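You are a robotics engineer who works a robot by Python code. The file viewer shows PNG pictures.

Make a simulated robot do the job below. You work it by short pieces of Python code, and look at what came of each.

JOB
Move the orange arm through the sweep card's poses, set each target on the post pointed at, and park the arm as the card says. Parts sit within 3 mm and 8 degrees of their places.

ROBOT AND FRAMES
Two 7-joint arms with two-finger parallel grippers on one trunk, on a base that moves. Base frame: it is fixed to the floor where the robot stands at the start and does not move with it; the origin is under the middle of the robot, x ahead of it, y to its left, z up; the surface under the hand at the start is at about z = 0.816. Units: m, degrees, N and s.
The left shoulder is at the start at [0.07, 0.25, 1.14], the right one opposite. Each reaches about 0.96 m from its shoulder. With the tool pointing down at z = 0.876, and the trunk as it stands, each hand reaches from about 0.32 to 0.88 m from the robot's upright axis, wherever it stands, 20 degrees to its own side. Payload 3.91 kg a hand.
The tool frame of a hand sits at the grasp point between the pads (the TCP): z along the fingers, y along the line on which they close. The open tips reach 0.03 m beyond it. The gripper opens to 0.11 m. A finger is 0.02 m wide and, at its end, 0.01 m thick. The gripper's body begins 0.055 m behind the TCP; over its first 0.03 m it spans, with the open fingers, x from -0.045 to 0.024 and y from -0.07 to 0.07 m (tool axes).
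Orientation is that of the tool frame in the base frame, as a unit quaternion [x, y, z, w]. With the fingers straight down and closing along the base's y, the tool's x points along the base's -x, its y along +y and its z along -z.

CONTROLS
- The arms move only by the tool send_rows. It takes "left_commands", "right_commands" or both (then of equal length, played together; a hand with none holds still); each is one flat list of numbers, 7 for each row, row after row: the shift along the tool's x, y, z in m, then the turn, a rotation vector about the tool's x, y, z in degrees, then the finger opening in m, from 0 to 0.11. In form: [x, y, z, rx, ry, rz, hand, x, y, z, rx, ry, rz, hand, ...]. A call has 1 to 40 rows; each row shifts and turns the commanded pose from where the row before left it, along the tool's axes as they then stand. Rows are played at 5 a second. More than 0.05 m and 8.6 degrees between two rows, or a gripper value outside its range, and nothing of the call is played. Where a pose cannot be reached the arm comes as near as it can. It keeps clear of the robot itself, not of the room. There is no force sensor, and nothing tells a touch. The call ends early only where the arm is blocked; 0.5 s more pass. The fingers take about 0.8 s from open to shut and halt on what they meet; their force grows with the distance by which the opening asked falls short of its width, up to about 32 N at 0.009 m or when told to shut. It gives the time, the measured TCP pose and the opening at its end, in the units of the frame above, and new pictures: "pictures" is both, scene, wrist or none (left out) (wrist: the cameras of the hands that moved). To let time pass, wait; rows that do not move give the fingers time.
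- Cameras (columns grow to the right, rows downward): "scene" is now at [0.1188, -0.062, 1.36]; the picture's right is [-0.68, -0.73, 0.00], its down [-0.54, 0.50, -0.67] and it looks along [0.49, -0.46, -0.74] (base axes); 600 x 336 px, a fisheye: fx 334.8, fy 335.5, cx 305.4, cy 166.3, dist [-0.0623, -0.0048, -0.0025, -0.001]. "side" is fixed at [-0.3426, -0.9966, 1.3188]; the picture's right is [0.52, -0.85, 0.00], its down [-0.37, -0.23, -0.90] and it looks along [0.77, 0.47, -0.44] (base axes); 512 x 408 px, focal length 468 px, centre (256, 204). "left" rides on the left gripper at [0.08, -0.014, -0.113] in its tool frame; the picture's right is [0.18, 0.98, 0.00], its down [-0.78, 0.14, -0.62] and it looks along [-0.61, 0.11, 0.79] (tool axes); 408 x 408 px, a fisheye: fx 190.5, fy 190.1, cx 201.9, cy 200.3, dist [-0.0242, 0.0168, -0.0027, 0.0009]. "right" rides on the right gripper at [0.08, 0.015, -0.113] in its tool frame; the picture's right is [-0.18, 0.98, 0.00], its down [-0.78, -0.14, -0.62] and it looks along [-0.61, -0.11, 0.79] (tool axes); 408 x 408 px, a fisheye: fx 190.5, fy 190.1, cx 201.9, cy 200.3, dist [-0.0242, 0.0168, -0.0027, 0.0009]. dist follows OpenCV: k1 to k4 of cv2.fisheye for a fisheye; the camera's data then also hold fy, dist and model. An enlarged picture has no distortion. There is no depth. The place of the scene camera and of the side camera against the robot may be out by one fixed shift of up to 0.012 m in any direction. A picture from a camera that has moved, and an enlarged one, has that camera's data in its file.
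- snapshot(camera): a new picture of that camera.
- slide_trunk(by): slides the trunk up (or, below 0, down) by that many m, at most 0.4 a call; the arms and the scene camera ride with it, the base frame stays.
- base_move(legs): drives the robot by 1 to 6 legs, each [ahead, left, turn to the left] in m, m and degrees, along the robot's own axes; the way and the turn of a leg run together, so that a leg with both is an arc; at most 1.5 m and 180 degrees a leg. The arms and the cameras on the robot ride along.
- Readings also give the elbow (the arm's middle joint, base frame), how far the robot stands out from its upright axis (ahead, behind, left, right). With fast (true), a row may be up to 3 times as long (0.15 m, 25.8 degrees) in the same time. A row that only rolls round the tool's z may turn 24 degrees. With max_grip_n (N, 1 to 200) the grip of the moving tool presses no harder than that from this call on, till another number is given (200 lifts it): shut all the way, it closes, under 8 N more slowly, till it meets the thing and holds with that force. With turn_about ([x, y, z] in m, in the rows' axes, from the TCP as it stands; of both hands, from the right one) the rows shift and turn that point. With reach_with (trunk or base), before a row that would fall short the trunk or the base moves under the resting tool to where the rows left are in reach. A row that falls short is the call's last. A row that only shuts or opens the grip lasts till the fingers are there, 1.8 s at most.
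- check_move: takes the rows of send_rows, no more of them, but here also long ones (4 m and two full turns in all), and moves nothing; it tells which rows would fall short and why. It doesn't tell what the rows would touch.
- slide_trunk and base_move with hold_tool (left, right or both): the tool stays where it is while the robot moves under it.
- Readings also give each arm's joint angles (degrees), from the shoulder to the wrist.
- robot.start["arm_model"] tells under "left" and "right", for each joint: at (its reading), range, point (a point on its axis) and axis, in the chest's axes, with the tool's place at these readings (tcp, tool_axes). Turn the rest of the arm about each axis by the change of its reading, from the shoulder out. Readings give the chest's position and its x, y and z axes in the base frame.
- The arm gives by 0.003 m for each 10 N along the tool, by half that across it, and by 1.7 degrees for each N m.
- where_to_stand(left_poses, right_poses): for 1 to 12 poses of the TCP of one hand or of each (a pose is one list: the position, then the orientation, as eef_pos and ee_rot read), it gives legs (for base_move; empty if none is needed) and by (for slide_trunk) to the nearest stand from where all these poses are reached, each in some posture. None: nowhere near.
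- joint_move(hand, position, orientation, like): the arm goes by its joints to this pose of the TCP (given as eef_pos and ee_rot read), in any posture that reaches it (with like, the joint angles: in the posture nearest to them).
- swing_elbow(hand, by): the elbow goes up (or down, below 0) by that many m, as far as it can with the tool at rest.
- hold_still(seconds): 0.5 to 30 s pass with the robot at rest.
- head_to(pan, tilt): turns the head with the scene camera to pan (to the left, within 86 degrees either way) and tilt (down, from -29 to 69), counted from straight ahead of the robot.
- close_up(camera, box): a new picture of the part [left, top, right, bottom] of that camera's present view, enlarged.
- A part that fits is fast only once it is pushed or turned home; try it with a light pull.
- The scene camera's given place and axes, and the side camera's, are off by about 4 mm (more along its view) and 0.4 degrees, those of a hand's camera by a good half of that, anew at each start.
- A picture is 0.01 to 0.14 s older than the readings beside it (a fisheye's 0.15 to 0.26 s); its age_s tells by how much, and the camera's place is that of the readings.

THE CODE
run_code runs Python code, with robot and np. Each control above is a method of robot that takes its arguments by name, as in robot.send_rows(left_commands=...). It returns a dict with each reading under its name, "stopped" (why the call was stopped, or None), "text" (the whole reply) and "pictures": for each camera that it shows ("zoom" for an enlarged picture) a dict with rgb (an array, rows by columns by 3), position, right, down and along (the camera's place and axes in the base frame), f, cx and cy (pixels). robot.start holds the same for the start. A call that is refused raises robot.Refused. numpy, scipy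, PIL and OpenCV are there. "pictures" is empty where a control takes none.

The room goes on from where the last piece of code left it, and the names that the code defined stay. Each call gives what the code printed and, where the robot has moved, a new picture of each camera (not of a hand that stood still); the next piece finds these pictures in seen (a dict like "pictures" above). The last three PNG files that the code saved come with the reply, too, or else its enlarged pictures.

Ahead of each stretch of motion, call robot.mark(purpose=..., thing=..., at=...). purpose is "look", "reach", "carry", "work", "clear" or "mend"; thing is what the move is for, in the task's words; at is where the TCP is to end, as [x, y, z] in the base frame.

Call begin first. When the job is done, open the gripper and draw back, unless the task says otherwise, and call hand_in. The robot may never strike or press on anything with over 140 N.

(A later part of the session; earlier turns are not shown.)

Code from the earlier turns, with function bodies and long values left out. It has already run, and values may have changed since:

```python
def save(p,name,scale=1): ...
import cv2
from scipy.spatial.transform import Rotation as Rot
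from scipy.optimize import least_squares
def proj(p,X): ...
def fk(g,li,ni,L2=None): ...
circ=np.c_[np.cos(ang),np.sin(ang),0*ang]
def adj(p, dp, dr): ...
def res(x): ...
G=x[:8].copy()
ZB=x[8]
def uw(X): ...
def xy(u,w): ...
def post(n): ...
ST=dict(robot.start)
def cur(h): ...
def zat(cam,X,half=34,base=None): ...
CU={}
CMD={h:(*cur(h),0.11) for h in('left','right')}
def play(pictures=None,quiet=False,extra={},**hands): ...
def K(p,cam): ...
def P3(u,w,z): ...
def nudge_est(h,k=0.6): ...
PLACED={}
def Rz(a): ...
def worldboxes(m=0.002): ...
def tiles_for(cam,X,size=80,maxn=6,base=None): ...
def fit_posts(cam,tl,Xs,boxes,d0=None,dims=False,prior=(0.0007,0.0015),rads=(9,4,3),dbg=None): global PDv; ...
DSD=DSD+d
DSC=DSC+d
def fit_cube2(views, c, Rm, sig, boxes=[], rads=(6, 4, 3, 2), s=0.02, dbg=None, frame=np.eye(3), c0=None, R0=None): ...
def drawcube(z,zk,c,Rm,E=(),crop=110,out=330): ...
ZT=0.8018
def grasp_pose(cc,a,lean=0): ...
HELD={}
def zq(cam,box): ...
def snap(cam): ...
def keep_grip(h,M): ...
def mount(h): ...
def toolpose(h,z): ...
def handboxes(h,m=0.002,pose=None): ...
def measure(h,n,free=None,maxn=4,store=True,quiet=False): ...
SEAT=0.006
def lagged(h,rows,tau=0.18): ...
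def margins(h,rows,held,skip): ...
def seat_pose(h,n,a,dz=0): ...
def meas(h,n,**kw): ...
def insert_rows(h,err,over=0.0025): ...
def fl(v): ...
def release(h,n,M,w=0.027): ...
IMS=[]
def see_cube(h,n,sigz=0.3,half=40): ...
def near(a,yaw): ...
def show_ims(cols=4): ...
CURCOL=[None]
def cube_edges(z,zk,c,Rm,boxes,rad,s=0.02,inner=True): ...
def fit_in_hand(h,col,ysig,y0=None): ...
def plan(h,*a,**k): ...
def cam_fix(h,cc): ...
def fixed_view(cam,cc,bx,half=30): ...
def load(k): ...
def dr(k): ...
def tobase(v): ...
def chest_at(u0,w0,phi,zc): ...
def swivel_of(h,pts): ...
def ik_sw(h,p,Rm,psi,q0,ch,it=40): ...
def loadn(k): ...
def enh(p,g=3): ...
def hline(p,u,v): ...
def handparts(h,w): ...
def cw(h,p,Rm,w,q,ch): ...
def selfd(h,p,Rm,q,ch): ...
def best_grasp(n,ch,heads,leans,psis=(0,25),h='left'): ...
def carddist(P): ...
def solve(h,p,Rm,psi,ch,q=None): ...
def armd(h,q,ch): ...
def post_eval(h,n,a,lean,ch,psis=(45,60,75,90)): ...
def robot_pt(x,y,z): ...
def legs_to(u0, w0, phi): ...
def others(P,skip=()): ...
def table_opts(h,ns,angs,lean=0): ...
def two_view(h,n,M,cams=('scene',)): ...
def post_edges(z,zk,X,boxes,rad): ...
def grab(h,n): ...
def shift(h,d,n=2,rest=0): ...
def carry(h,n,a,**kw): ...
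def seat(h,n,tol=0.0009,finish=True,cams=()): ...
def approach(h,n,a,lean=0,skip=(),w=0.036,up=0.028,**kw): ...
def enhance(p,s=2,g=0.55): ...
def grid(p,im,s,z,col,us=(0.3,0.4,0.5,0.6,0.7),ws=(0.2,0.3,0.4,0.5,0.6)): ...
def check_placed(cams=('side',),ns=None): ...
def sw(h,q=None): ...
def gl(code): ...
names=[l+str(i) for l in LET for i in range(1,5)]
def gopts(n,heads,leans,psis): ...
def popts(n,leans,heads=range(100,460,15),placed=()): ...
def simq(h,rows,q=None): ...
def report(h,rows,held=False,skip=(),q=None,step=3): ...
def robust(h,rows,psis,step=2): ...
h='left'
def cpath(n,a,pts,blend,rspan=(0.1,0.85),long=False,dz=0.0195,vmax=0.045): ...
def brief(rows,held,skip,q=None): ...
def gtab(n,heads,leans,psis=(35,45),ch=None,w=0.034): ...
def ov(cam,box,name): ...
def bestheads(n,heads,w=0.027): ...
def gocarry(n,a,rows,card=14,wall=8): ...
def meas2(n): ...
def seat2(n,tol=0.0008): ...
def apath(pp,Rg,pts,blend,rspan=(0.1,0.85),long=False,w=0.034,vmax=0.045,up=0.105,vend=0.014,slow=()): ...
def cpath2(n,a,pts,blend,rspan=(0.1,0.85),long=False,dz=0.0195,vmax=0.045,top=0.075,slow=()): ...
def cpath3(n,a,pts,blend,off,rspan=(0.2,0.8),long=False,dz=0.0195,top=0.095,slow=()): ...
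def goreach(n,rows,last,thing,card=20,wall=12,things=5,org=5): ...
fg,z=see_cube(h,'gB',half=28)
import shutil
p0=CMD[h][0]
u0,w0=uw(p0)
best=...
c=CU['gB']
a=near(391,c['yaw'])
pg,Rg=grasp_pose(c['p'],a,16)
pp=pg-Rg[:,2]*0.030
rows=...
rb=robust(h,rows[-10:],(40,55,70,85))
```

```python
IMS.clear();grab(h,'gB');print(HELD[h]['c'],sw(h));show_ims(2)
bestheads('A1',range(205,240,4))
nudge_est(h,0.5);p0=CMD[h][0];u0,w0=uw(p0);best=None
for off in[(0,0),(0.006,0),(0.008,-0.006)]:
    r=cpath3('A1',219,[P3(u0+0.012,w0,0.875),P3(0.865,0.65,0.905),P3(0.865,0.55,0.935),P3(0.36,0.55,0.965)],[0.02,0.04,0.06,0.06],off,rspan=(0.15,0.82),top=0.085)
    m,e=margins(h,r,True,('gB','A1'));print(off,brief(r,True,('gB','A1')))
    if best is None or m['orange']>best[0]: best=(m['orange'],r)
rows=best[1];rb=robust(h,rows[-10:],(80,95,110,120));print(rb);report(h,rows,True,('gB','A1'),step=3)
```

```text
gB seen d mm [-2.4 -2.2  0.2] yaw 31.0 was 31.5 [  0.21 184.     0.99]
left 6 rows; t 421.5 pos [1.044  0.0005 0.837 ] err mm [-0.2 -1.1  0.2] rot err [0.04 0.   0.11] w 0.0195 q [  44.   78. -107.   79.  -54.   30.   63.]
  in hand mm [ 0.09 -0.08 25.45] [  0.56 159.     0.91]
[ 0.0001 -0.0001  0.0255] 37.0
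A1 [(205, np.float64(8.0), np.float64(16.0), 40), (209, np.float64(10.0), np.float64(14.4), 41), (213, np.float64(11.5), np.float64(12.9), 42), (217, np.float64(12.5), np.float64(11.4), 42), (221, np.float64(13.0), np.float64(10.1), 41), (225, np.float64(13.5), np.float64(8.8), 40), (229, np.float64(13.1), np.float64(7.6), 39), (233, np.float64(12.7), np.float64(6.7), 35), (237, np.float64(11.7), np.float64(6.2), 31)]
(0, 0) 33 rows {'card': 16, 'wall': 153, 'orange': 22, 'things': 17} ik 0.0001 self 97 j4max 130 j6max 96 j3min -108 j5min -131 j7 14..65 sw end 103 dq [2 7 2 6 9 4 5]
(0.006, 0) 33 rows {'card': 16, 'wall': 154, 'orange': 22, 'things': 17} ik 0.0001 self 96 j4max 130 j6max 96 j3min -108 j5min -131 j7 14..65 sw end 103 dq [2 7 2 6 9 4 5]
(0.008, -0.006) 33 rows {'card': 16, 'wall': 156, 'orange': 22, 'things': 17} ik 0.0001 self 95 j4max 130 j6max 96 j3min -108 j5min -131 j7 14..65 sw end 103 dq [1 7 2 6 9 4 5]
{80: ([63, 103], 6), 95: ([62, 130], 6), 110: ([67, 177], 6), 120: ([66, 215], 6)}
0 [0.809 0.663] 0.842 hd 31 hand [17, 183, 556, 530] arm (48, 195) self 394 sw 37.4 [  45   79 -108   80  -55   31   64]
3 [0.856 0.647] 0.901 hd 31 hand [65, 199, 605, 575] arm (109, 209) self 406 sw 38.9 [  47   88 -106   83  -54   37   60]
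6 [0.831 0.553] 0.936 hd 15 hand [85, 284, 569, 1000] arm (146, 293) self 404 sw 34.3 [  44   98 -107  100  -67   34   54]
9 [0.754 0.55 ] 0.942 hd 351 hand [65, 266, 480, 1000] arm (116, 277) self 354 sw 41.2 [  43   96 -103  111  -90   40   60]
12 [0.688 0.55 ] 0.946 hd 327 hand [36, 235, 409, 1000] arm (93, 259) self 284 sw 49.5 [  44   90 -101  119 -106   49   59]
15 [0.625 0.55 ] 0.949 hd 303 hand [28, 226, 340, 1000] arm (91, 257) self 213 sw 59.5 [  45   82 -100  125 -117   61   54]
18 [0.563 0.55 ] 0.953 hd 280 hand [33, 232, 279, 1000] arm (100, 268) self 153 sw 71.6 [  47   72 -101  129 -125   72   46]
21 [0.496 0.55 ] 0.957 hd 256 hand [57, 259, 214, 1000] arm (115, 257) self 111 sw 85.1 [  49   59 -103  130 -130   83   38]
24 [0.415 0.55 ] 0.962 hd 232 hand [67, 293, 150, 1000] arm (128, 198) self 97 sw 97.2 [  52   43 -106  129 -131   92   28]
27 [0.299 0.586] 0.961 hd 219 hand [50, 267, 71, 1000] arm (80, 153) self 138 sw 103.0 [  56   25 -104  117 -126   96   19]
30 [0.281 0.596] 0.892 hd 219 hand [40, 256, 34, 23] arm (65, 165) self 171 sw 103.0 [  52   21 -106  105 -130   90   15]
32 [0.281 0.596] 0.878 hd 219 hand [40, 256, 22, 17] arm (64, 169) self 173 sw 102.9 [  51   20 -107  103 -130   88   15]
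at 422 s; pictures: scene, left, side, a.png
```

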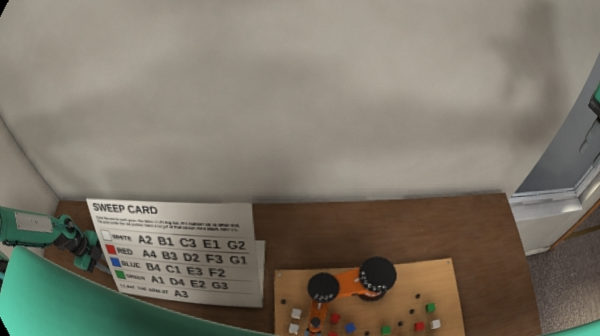

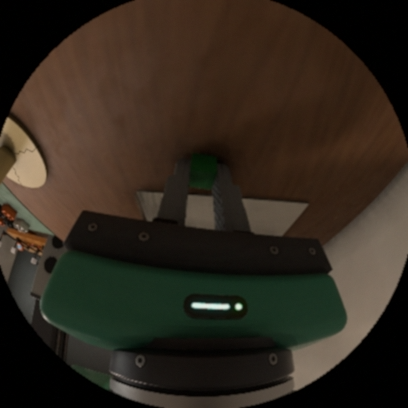

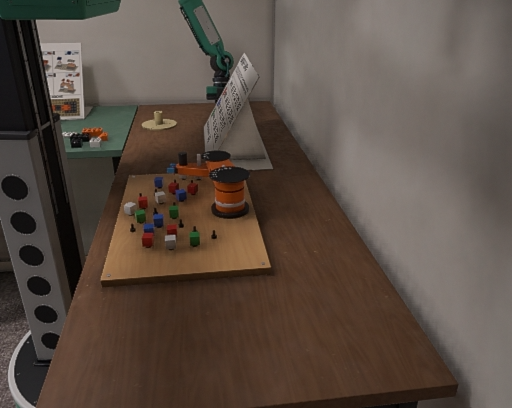

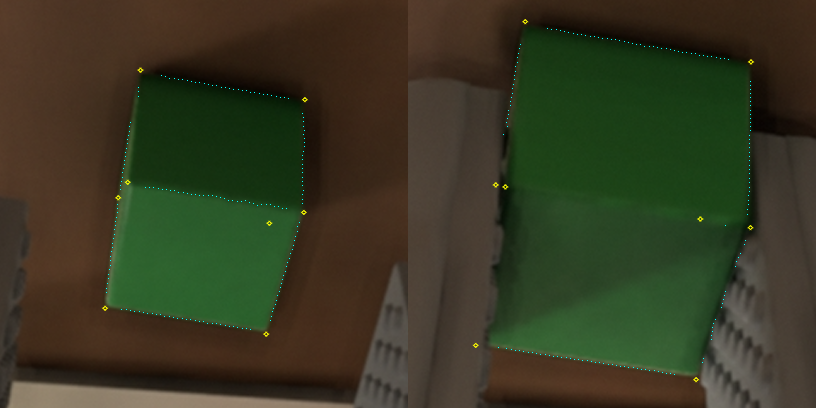

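```python
rows=cpath3('A1',217,[P3(u0+0.012,w0,0.875),P3(0.865,0.65,0.905),P3(0.865,0.535,0.935),P3(0.38,0.54,0.965)],[0.02,0.04,0.06,0.06],(0,0),rspan=(0.15,0.82),top=0.085)
gocarry('A1',217,rows)
```

```text
33 rows {'card': 16, 'wall': 156, 'orange': 21, 'things': 17} ik 0.0002 self 85 j4max 131 j6max 97 j3min -108 j5min -133 j7 12..65 sw end 104 dq [2 6 2 6 9 4 6]
every row is in reach
left 35 rows; t 429.4 pos [ 0.596  -0.2816  0.8756] err mm [-0.1  0.  -2.3] rot err [ 0.1  -0.24  0.06] w 0.0195 q [  51.   21. -107.  104. -131.   89.   13.]
predicted [  50.   21. -106.  103. -131.   89.   13.] 103.7 actual 103.1
  A1 posts 0 d [0. 0. 0. 0. 0. 0.] fit [  0.21 101.     0.96] slip [ 0.3  0.  -0. ] ERR [ 0.13 -0.81 19.01] tilt [-0.1 -0.3]
at 429 s; pictures: scene, left, side, a.png
```

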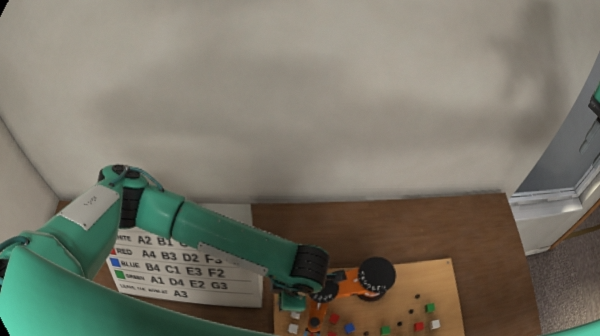

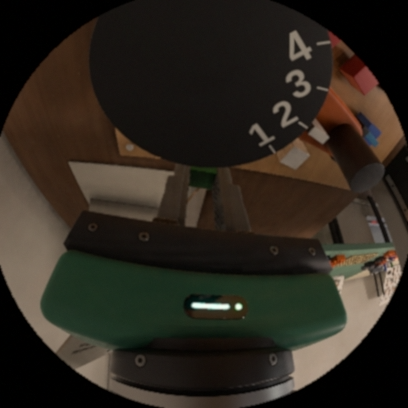

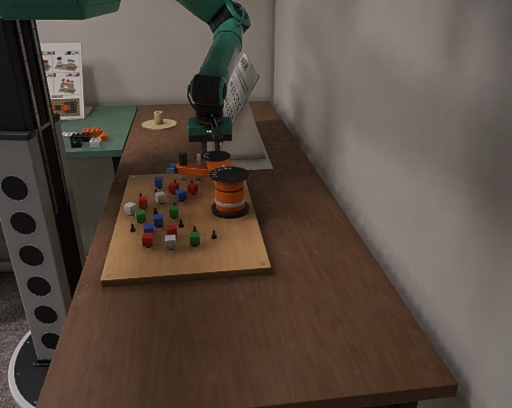

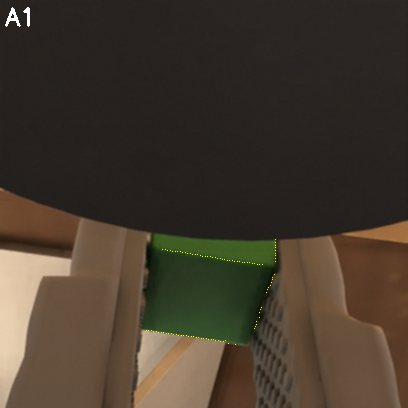

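```python
z1=zq('left',[255,105,345,195]);z2=zq('left',[100,115,180,195]);z3=zq('scene',[262,280,318,336]);z4=zq('side',[180,120,250,190])
for i,z in enumerate((z1,z2,z3,z4)): print(z['rgb'].shape)
ims=[cv2.resize(z['rgb'],(600,600),interpolation=cv2.INTER_CUBIC) for z in(z1,z2,z3,z4)]
save(dict(rgb=np.vstack([np.hstack(ims[:2]),np.hstack(ims[2:])])),'a.png',1)
```

```text
(408, 408, 3)
(408, 408, 3)
(600, 600, 3)
(408, 512, 3)
at 429 s; pictures: a.png
```

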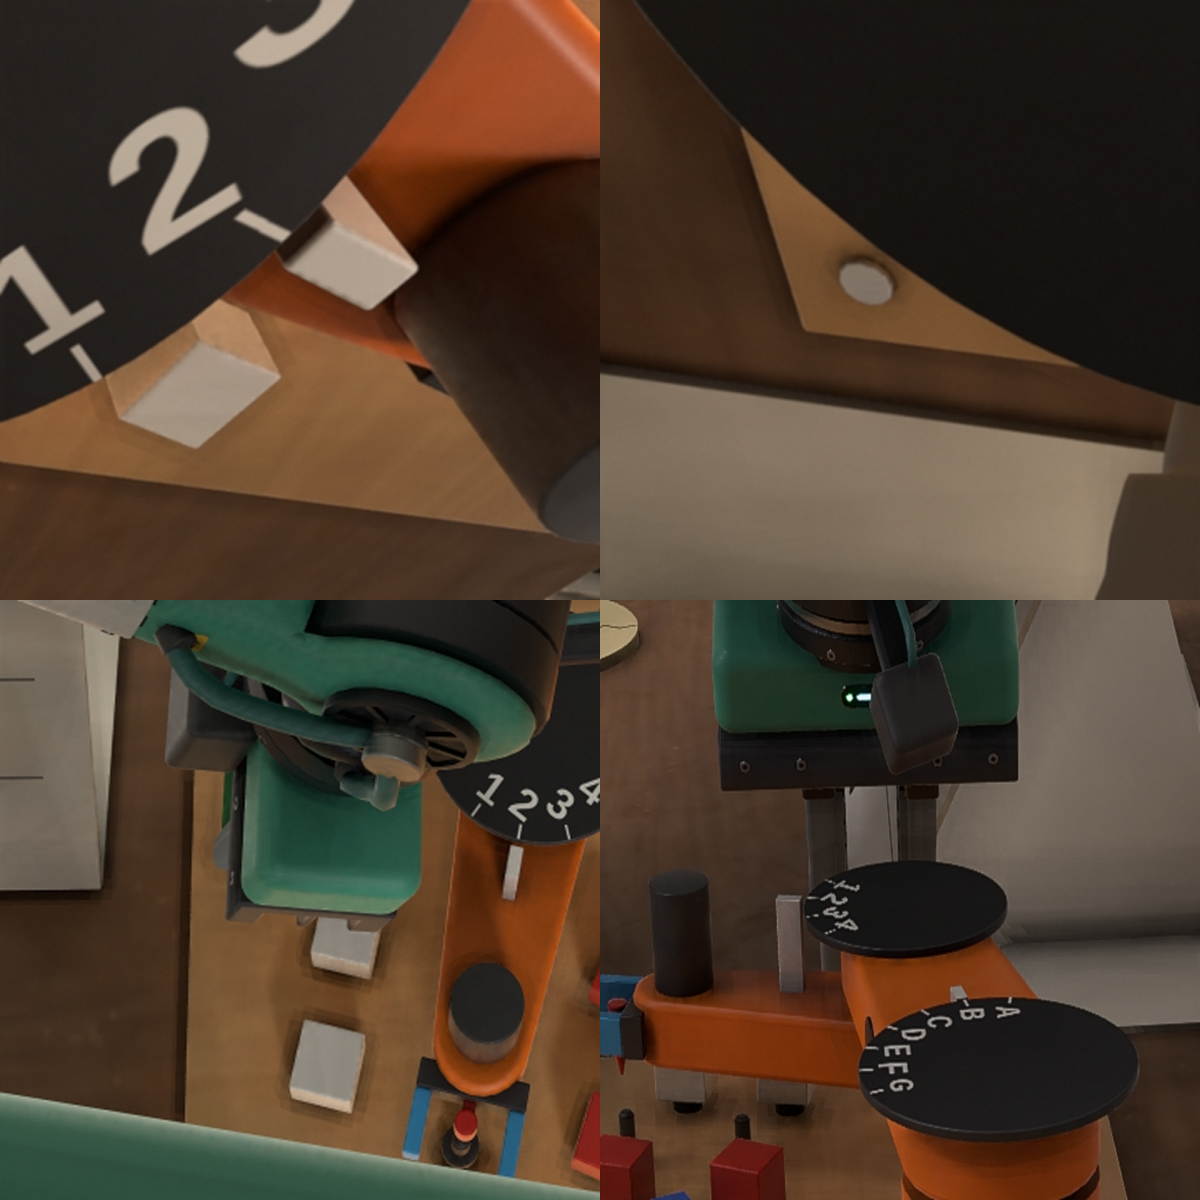

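```python
from scipy.ndimage import map_coordinates,gaussian_filter
def rim_edges(z,zk,cen,r,angs,rad,minc=6):
    img=gaussian_filter(z['rgb'].astype(float),(0.7,0.7,0));H_,W_=img.shape[:2];out=[]
    for a in angs:
        d=np.array([np.cos(a),np.sin(a),0]);X=cen+r*d
        if (X-zk['position'])@zk['along']<0.005: continue
        uv=proj(zk,X)[0];t_=proj(zk,cen+r*np.array([np.cos(a+0.01),np.sin(a+0.01),0]))[0]-uv;t_/=np.linalg.norm(t_);nn=np.array([t_[1],-t_[0]])
        if nn@(proj(zk,X+d*0.001)[0]-uv)<0: nn=-nn
        if not(rad+2<uv[0]<W_-rad-3 and rad+2<uv[1]<H_-rad-3): continue
        s=np.arange(-rad,rad+0.01,0.25);P=uv+s[:,None]*nn
        v=np.stack([map_coordinates(img[...,k],[P[:,1],P[:,0]],order=1) for k in range(3)],1);g=np.gradient(v,0.25,axis=0);g=np.linalg.norm(g,axis=1)*np.sign(g.sum(1))
        i=np.argmax(g)
        if g[i]<minc or i<2 or i>len(s)-3: continue
        lo,hi=max(i-5,0),min(i+6,len(s));ww=np.clip(g[lo:hi]-0.5*g[i],0,None);out.append((a,uv+nn*(s[lo:hi]@ww/ww.sum()),nn))
    return out
def rim_res(zk,cen,r,E): return np.array([(proj(zk,cen+r*np.array([np.cos(a),np.sin(a),0]))[0]-uv)@nn for a,uv,nn in E])
def draw_rim(z,zk,cen,r,E,sz=600):
    s=sz/z['rgb'].shape[1];im=cv2.resize(z['rgb'],None,fx=s,fy=s,interpolation=cv2.INTER_CUBIC)
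    for a,uv,nn in E: cv2.circle(im,tuple(np.round((uv+0.5)*s-0.5).astype(int)),1,(255,255,0),-1)
    o=np.zeros((sz,sz,3),np.uint8);o[:im.shape[0]]=im[:sz];return o
e0=fk(G,1,1,0);bx=worldboxes()+handboxes(h,0.003)
zs,zsk=fixed_view('side',np.r_[post('B3')*0.5+e0*0.5,0.85],bx,half=42)
cen=np.r_[e0,0.907];r=0.035;Wv=np.r_[xy(0,1),0];far=np.radians(39.45+np.arange(-92,93,4.))
x=np.zeros(3)
for rad in(8,4,2):
    E=rim_edges(zs,zsk,cen+Wv*x[0]+[0,0,x[1]],r+x[2],far,rad,minc=3)
    x=least_squares(lambda x:rim_res(zsk,cen+Wv*x[0]+[0,0,x[1]],r+x[2],E),x,x_scale=1e-3,loss='cauchy',f_scale=0.3).x
DCEN=cen+Wv*x[0]+[0,0,x[1]];DR=r+x[2];print('dial dw,dz,dr mm',(x*1e3).round(2),len(E),np.median(np.abs(rim_res(zsk,DCEN,DR,E))).round(2))
def hand_ref(show=True):
    pic=snap(h);Z=[zq(h,b) for b in([85,40,175,160],[160,110,260,190],[250,60,345,160])];d=np.zeros(3);allA=np.radians(np.arange(0,360,2.))
    def cam(z,d): k=K(z,h);k=dict(k);k['position']=k['position']+d;return k
    for rad in(30,10,4,2):
        EE=[rim_edges(z,cam(z,d),DCEN,DR,allA,rad,minc=2.0) for z in Z]
        d=least_squares(lambda d:np.concatenate([rim_res(cam(z,d),DCEN,DR,E) for z,E in zip(Z,EE) if E]),d,x_scale=1e-3,loss='cauchy',f_scale=0.7 if rad<10 else 3).x
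    e=np.concatenate([rim_res(cam(z,d),DCEN,DR,E) for z,E in zip(Z,EE) if E]);print('hand offset by the rim mm',(d*1e3).round(2),[len(E) for E in EE],np.median(np.abs(e)).round(2))
    X=np.r_[post('A2'),ZB+0.016];z=zat(h,X,half=34,base=pic);CURCOL[0]='white';Ec=[]
    bxs=[b for b in worldboxes(0.0) if np.linalg.norm(b[0][:2]-X[:2])>0.005 and abs(b[2][0]-0.036)>1e-4]
    f=fit_cube2([(z,cam(z,d))],X,Rz(PLACED['A2']['yaw']),[3,3,0.05,.3,.3,3],boxes=bxs+handboxes(h,0.002),rads=(10,5,3,2),dbg=Ec);CURCOL[0]='green'
    if f: print('A2 target seen off its post mm',((f[0]-X)*1e3).round(2),np.round(f[2:],2))
    p,Rm=toolpose(h,Z[1]);H=HELD[h];c_=p+d+Rm@H['c'];err=c_-(Rm@H['R'])[:,2]*0.01-np.r_[post('A1'),ZB+SEAT];print('ERR mm',(err*1e3).round(2))
    ims=[draw_rim(zz,cam(zz,d),DCEN,DR,E,408) for zz,E in zip(Z,EE)]+([drawcube(z,cam(z,d),f[0],f[1],Ec,crop=240,out=408)] if f else [])
    return err,d,(f[0]-X if f else None),ims
M=meas(h,'A1',store=True)
err,d,da,ims=hand_ref()
IMS.clear();IMS.extend(ims+[draw_rim(zs,zsk,DCEN,DR,E,408)]);show_ims(3)
```

```text
side posts 6 0.14 [ 0.  -0.  -0.1  0.1  0.1  0. ]
dial dw,dz,dr mm [-1.08 -0.48  2.38] 46 0.21
  A1 posts 0 d [0. 0. 0. 0. 0. 0.] fit [  0.23 100.     0.96] slip [ 0.3  0.  -0. ] ERR [ 0.13 -0.81 19.01] tilt [-0.1 -0.3]
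hand offset by the rim mm [-0.93 -0.83  0.09] [43, 33, 35] 0.16
A2 target seen off its post mm [-0.02  0.5  -0.  ] [ 0.52 12.    1.  ]
ERR mm [-0.8  -1.64 19.1 ]
at 429 s; pictures: a.png
```

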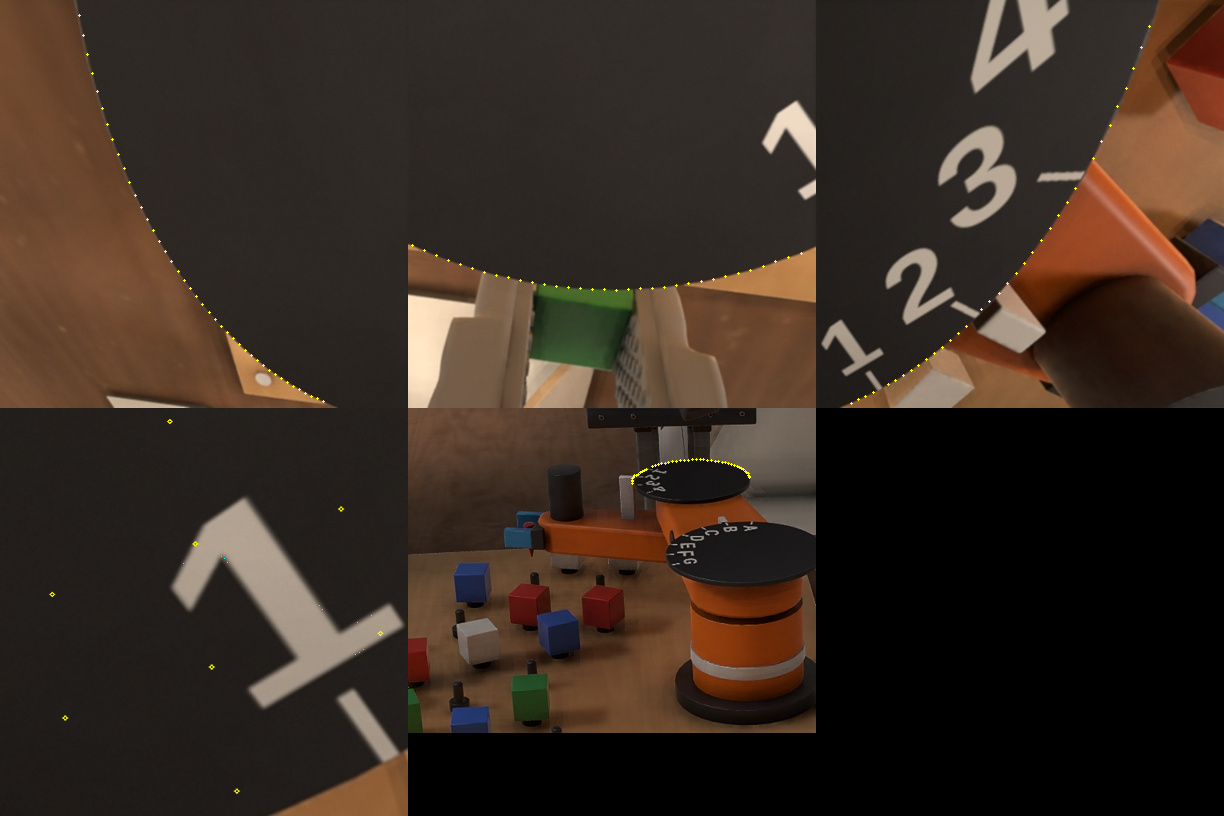

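```python
def hand_ref(ref='B1'):
    pic=snap(h);Z=[zq(h,b) for b in BOXES];d=np.zeros(3);allA=np.radians(np.arange(0,360,2.))
    def cam(z,d): k=K(z,h);k=dict(k);k['position']=k['position']+d;return k
    for rad in(40,14,4,2):
        EE=[rim_edges(z,cam(z,d),DCEN,DR,allA,rad,minc=2.0) for z in Z]
        d=least_squares(lambda d:np.concatenate([rim_res(cam(z,d),DCEN,DR,E) for z,E in zip(Z,EE) if E]),d,x_scale=1e-3,loss='cauchy',f_scale=0.7 if rad<10 else 3).x
    e=np.concatenate([rim_res(cam(z,d),DCEN,DR,E) for z,E in zip(Z,EE) if E]);print('hand offset by the rim mm',(d*1e3).round(2),[len(E) for E in EE],np.median(np.abs(e)).round(2))
    X=np.r_[post(ref),ZB+0.016];z=zat(h,X,half=34,base=pic);CURCOL[0]='white';Ec=[]
    f=fit_cube2([(z,cam(z,d))],X,Rz(PLACED[ref]['yaw']),[3,3,0.05,.3,.3,3],boxes=[(np.r_[DCEN[:2],0.905],Rz(a_),np.array([0.0375,0.008,0.002])) for a_ in range(0,180,20)]+handboxes(h,0.002),rads=(10,5,3,2),dbg=Ec);CURCOL[0]='green'
    if f: print(ref,'target seen off its post mm',((f[0]-X)*1e3).round(2),np.round(f[2:],2),'(set at',(PLACED[ref]['err']*1e3).round(2),')')
    p,Rm=toolpose(h,Z[1]);H=HELD[h];c_=p+d+Rm@H['c'];err=c_-(Rm@H['R'])[:,2]*0.01-np.r_[post('A1'),ZB+SEAT];print('ERR mm',(err*1e3).round(2))
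    ims=[draw_rim(zz,cam(zz,d),DCEN,DR,E,408) for zz,E in zip(Z,EE)]+([drawcube(z,cam(z,d),f[0],f[1],Ec,crop=240,out=408)] if f else [])
    return err,d,(f[0]-X if f else None),ims
BOXES=([75,40,175,160],[155,105,265,205],[250,60,355,170])
err,d,da,ims=hand_ref();IMS.clear();IMS.extend(ims)
# the scene camera sees B1, the pointer over B2 and a strip of the held target
pic=snap('scene');z=zq('scene',[262,276,322,336]);zk=K(z,'scene');X=np.r_[post('B1'),ZB+0.016];CURCOL[0]='white';Ec=[]
f=fit_cube2([(z,zk)],X,Rz(PLACED['B1']['yaw']),[8,8,0.05,.3,.3,3],boxes=[],rads=(14,7,3,2),dbg=Ec);CURCOL[0]='green'
ds=X-f[0];zk2=dict(zk);zk2['position']=zk['position']+ds;print('scene offset by B1',(ds*1e3).round(2),np.round(f[2:],2))
x=np.zeros(2)
for rad in(8,4,2):
    E=rim_edges(z,zk2,DCEN+np.r_[x,0],DR,np.radians(np.arange(0,360,4.)),rad,minc=3)
    x=least_squares(lambda x:rim_res(zk2,DCEN+np.r_[x,0],DR,E),x,x_scale=1e-3,loss='cauchy',f_scale=0.3).x
print('dial by the scene camera, off mm',(x*1e3).round(2),len(E))
IMS.append(draw_rim(z,zk2,DCEN,DR,E,408));IMS.append(drawcube(z,zk,f[0],f[1],Ec,crop=130,out=408));show_ims(3)
```

```text
hand offset by the rim mm [-0.94 -0.83  0.1 ] [44, 36, 39] 0.16
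B1 target seen off its post mm [-0.92  0.93  0.  ] [  0.41 143.     1.  ] (set at [-0.22 -0.48  0.25] )
ERR mm [-0.81 -1.64 19.11]
scene offset by B1 [-0.65 -0.07  0.  ] [ 0.14 94.    1.  ]
dial by the scene camera, off mm [ 0.67 -0.51] 24
at 429 s; pictures: a.png
```

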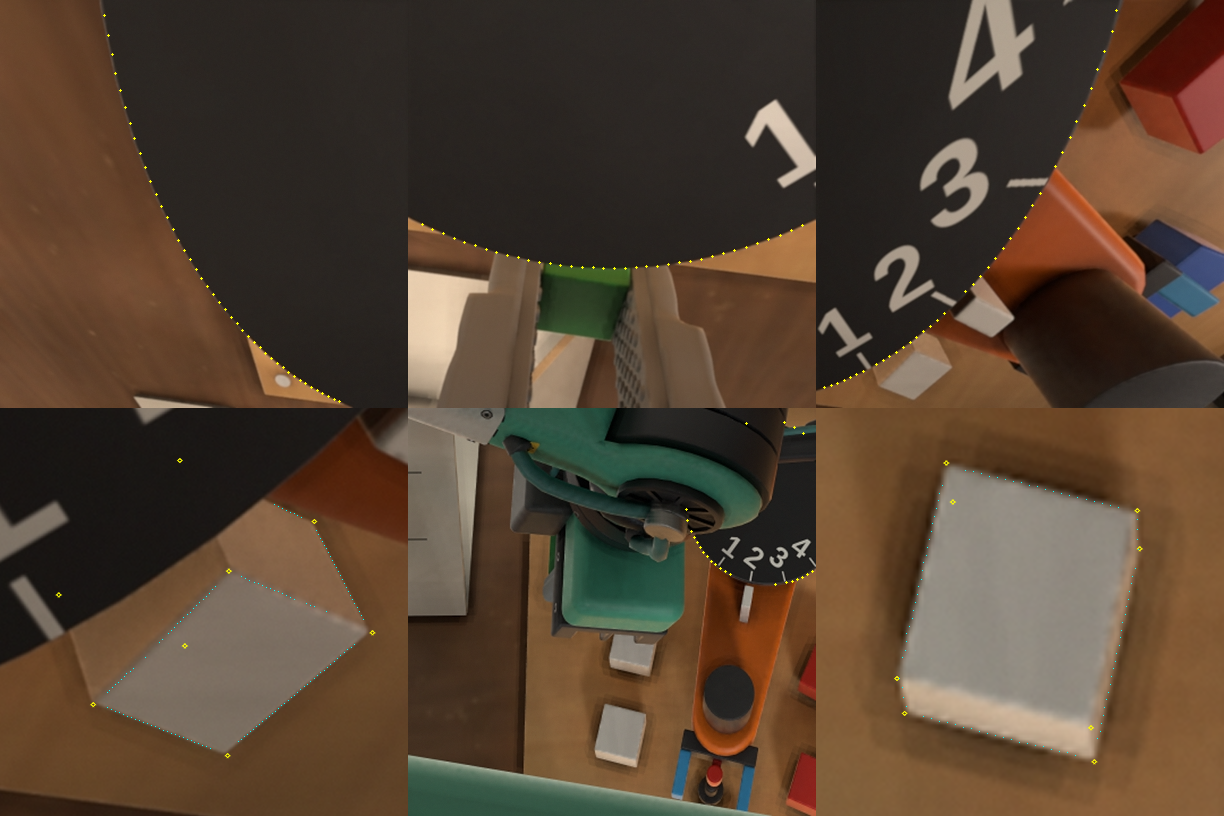

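```python
IMS.clear()
bxs=worldboxes()+handboxes(h,0.003)
pic=snap('side');vs=[n for n in names if n not in PLACED];Xs=np.array([np.r_[post(k),ZB] for k in vs]);tl=tiles_for('side',Xs+[0,0,0.008],size=80,base=pic)
d_,n_,e_=fit_posts('side',tl,Xs,bxs,rads=(9,5,3,2),prior=(0.003,0.003));bS=DSD+d_;print('side posts',n_,e_,(d_*1e3).round(1))
z=zat('side',np.r_[e0,0.89],half=34,base=pic);zk=adj(z,bS[:3],bS[3:])
x=np.array([0,0,0.002,0.003]);farA=np.radians(39.45+np.r_[np.arange(-90,60,3.)]);nearA=np.radians(39.45+np.r_[np.arange(112,160,3.),np.arange(200,268,3.)])
for rad in(5,3,2):
    c1=cen+Wv*x[0]+[0,0,x[1]];E1=rim_edges(z,zk,c1,r+x[2],farA,rad,minc=3);E2=rim_edges(z,zk,c1-[0,0,x[3]],r+x[2],nearA,rad,minc=3)
    fun=lambda x:np.r_[rim_res(zk,cen+Wv*x[0]+[0,0,x[1]],r+x[2],E1),rim_res(zk,cen+Wv*x[0]+[0,0,x[1]-x[3]],r+x[2],E2)]
    x=least_squares(fun,x,x_scale=1e-3,loss='cauchy',f_scale=0.3).x
print('dial dw,dz,dr,thick',(x*1e3).round(2),len(E1),len(E2),np.median(np.abs(fun(x))).round(2))
im=draw_rim(z,zk,c1,r,E1+E2,1100);save(dict(rgb=im[:880]),'b.png',1)
xs=x.copy()
pic=snap('scene');vs=['B2','A3'];Xs=np.array([np.r_[post(k),ZB] for k in vs]);z=zq('scene',[280,280,336,336]);Ep=[]
d_,n_,e_=fit_posts('scene',[(z,[0,1])],Xs,[b for b in worldboxes(0.0005)],rads=(9,5,3,2),prior=(0.002,0.002),dbg=Ep);bC=DSC+d_;print('scene posts',n_,e_,(d_*1e3).round(1))
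zk=adj(z,bC[:3],bC[3:]);CURCOL[0]='white';Ec=[]
f=fit_cube2([(z,zk)],X,Rz(PLACED['B1']['yaw']),[8,8,0.05,.3,.3,3],boxes=[],rads=(14,7,3,2),dbg=Ec);CURCOL[0]='green';print('B1 by scene',((f[0]-X)*1e3).round(2))
im=z['rgb'].copy()
for k in vs:
    for zz,rr_ in((0.006,0.006),(0.018,0.003)):
        uv=proj(zk,np.r_[post(k),ZB+zz]+circ*rr_);[cv2.circle(im,(int(round(a)),int(round(b))),0,(0,255,255),-1) for a,b in uv]
save(dict(rgb=im),'a.png',2)
```

```text
side posts 10 0.1271714407472363 [ 0.   0.3 -0.1  0.3  0.   0.2]
dial dw,dz,dr,thick [-0.45 -0.31  1.61  2.92] 50 39 0.08
scene posts 0 9.0 [0. 0. 0. 0. 0. 0.]
B1 by scene [ 0.65  0.08 -0.  ]
at 429 s; pictures: b.png, a.png
```

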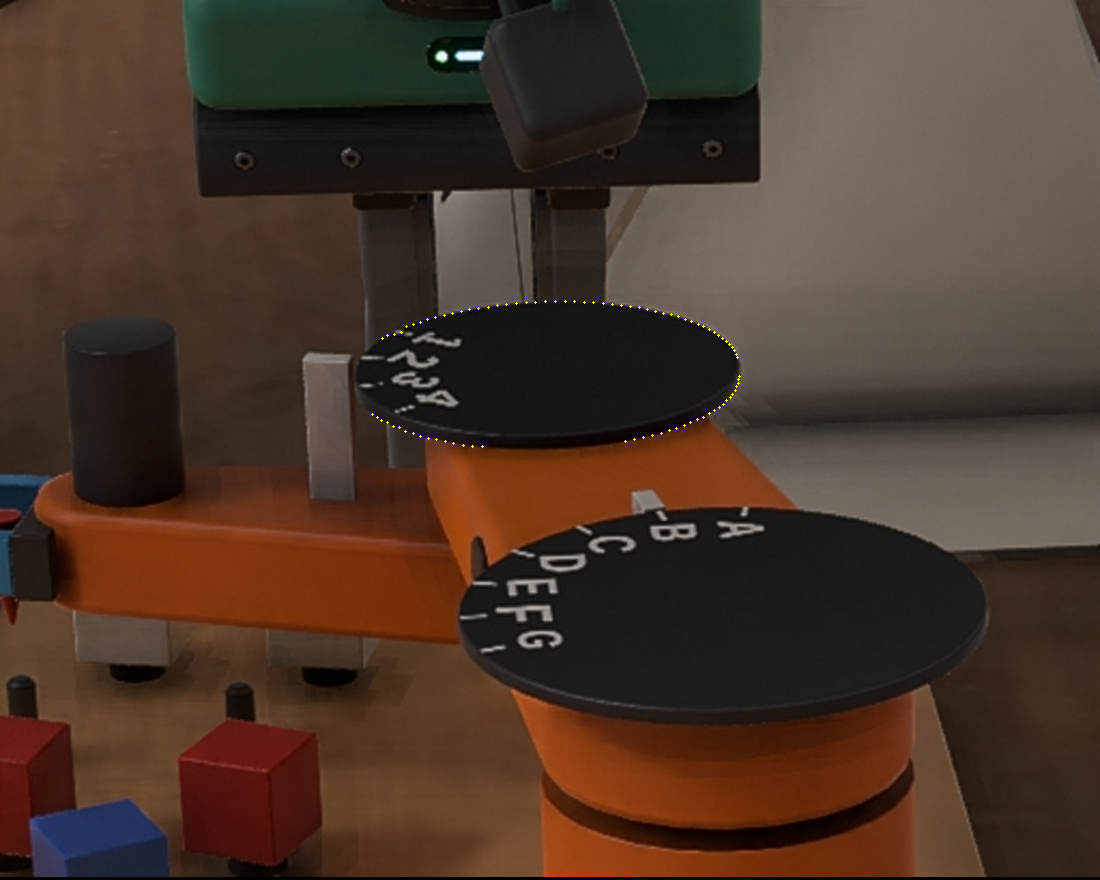

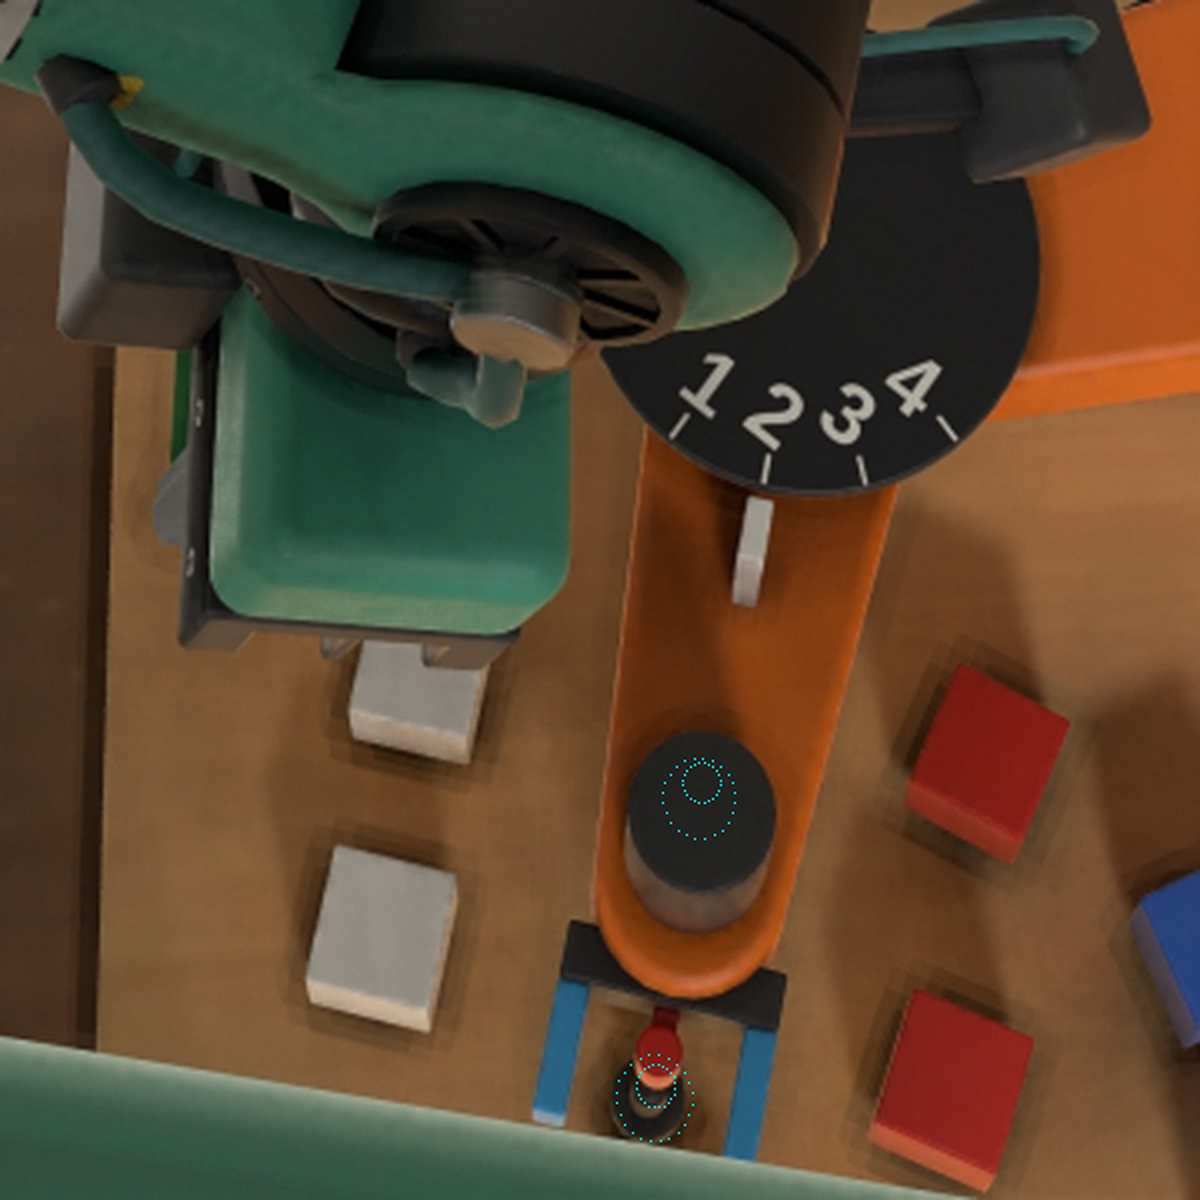

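```python
DCEN=cen+Wv*xs[0]+[0,0,xs[1]];DR=0.035+xs[2]
def setboxes():
    global BOXES
    pk=K(snap(h),h);B=[]
    for a0,a1 in((-85,-30),(-28,28),(30,85)):
        A=np.radians(39.45+np.linspace(a0,a1,12));uv=proj(pk,DCEN+DR*np.c_[np.cos(A),np.sin(A),0*A]);uv=uv[np.hypot(*(uv-[202,200]).T)<185]
        c_=(uv.min(0)+uv.max(0))/2;hf=max((uv.max(0)-uv.min(0)).max()/2+10,36);c_=np.clip(c_,hf,407-hf);B.append([c_[0]-hf,c_[1]-hf,c_[0]+hf,c_[1]+hf])
    BOXES=B
setboxes();err,d,da,ims=hand_ref();IMS.clear();IMS.extend(ims)
assert np.linalg.norm(da[:2])<0.0012
e_=err-np.r_[da[:2]*0.4,0];print('used',(e_*1e3).round(2))
play(**{h:shift(h,np.r_[-e_[:2],0.0145-e_[2]],2,2)},quiet=True)
setboxes();err,d,da,ims=hand_ref();IMS.extend(ims);show_ims(4)
```

```text
hand offset by the rim mm [-0.27 -1.06 -0.92] [36, 37, 34] 0.13
B1 target seen off its post mm [-0.26 -0.5   0.  ] [  0.1  125.     0.98] (set at [-0.22 -0.48  0.25] )
ERR mm [-0.14 -1.87 18.1 ]
used [-0.04 -1.67 18.1 ]
hand offset by the rim mm [ 0.67 -0.9   0.28] [34, 35, 33] 0.14
B1 target seen off its post mm [-0.25 -0.05  0.  ] [  0.3  137.     0.99] (set at [-0.22 -0.48  0.25] )
ERR mm [ 0.4  -0.46 14.36]
at 430 s; pictures: scene, left, side, a.png
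```

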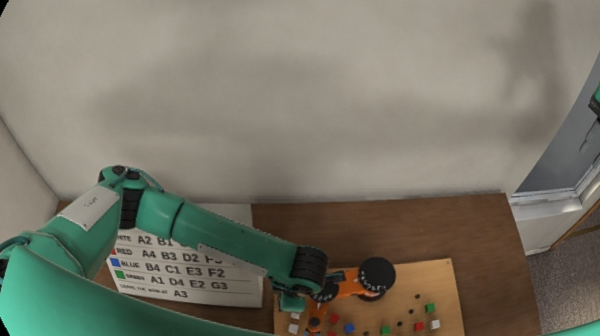

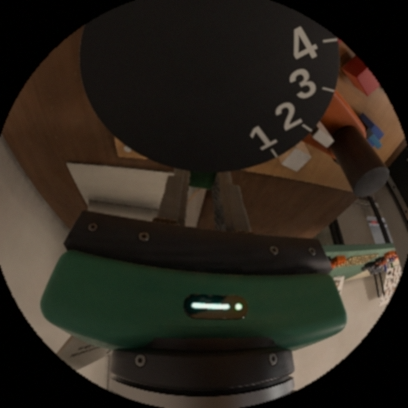

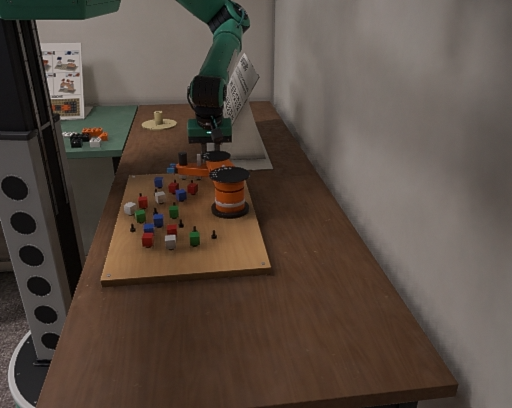

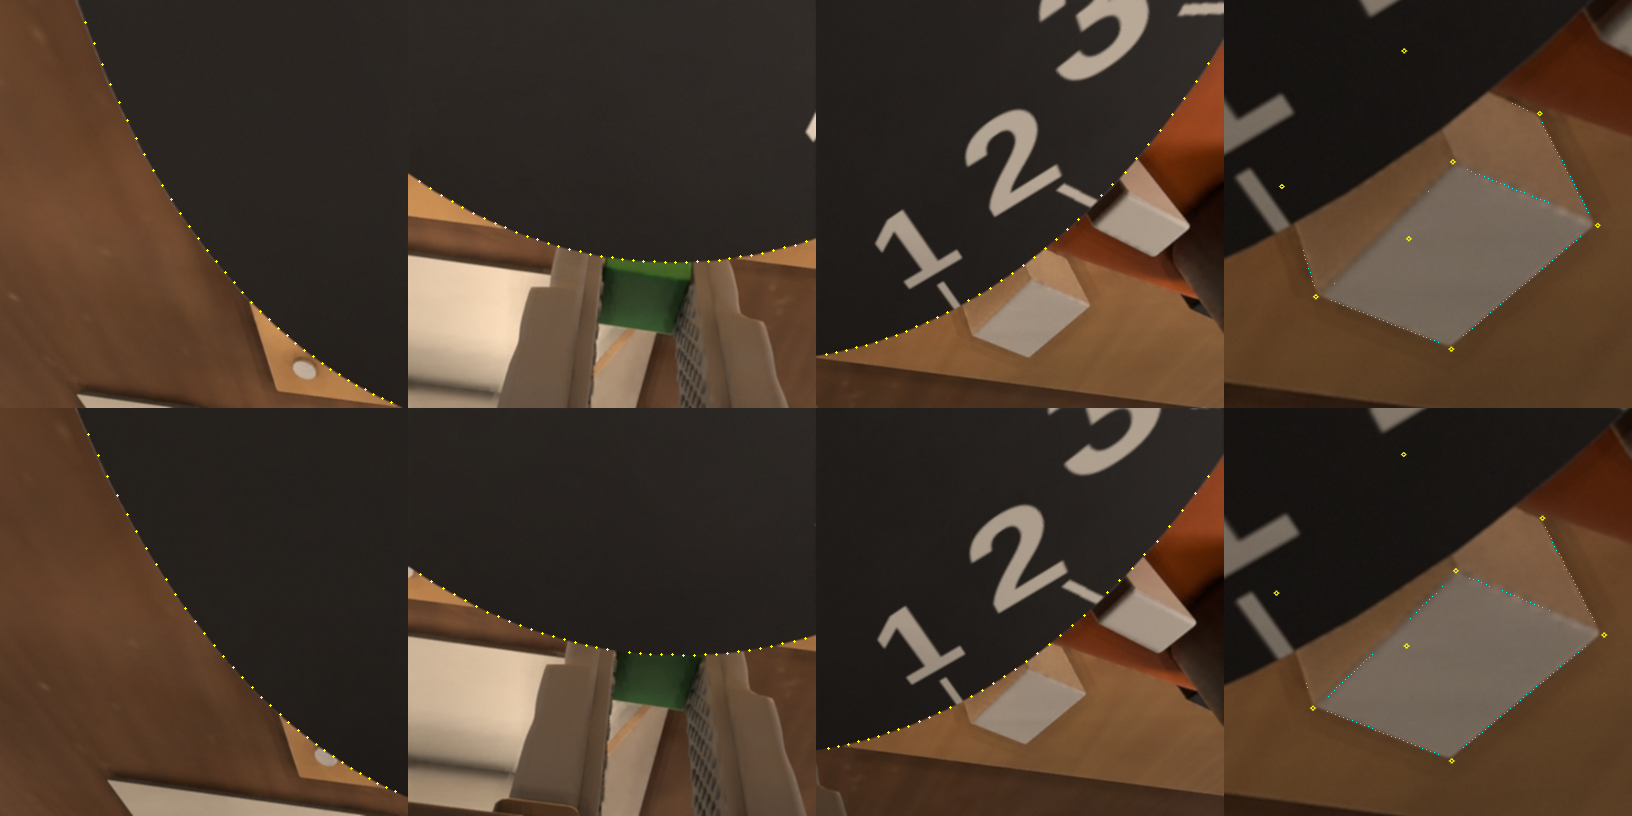

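```python
er=err*[0.7,0.7,1];p,Rm,w=CMD[h];p1=p-np.r_[er[:2],0];z0=cur(h)[0][2]
zs_=[max(er[2]-0.012,0.001),er[2]-0.009,er[2]-0.0055,er[2]-0.0015,er[2]+0.0025,er[2]+0.0025,er[2]+0.0025]
play(**{h:[(p1-[0,0,zz],Rm,w) for zz in zs_]});print('went down',round((z0-cur(h)[0][2])*1e3,1),'of',round(er[2]*1e3,1))
IMS.clear();setboxes();err,d,da,ims=hand_ref();IMS.extend(ims)
z=zq('scene',[268,288,304,324]);IMS.append(cv2.resize(z['rgb'],(408,408)));show_ims(3)
```

```text
left 7 rows; t 431.8 pos [ 0.5969 -0.2804  0.8584] err mm [ 1.  -0.8  1. ] rot err [ 0.24 -0.31  0.07] w 0.0195 q [  50.   20. -108.  101. -132.   87.   12.]
went down 13.7 of 14.4
hand offset by the rim mm [ 0.34 -1.14 -0.35] [33, 34, 32] 0.15
ERR mm [ 0.43 -0.2  -0.05]
at 432 s; pictures: scene, left, side, a.png
```

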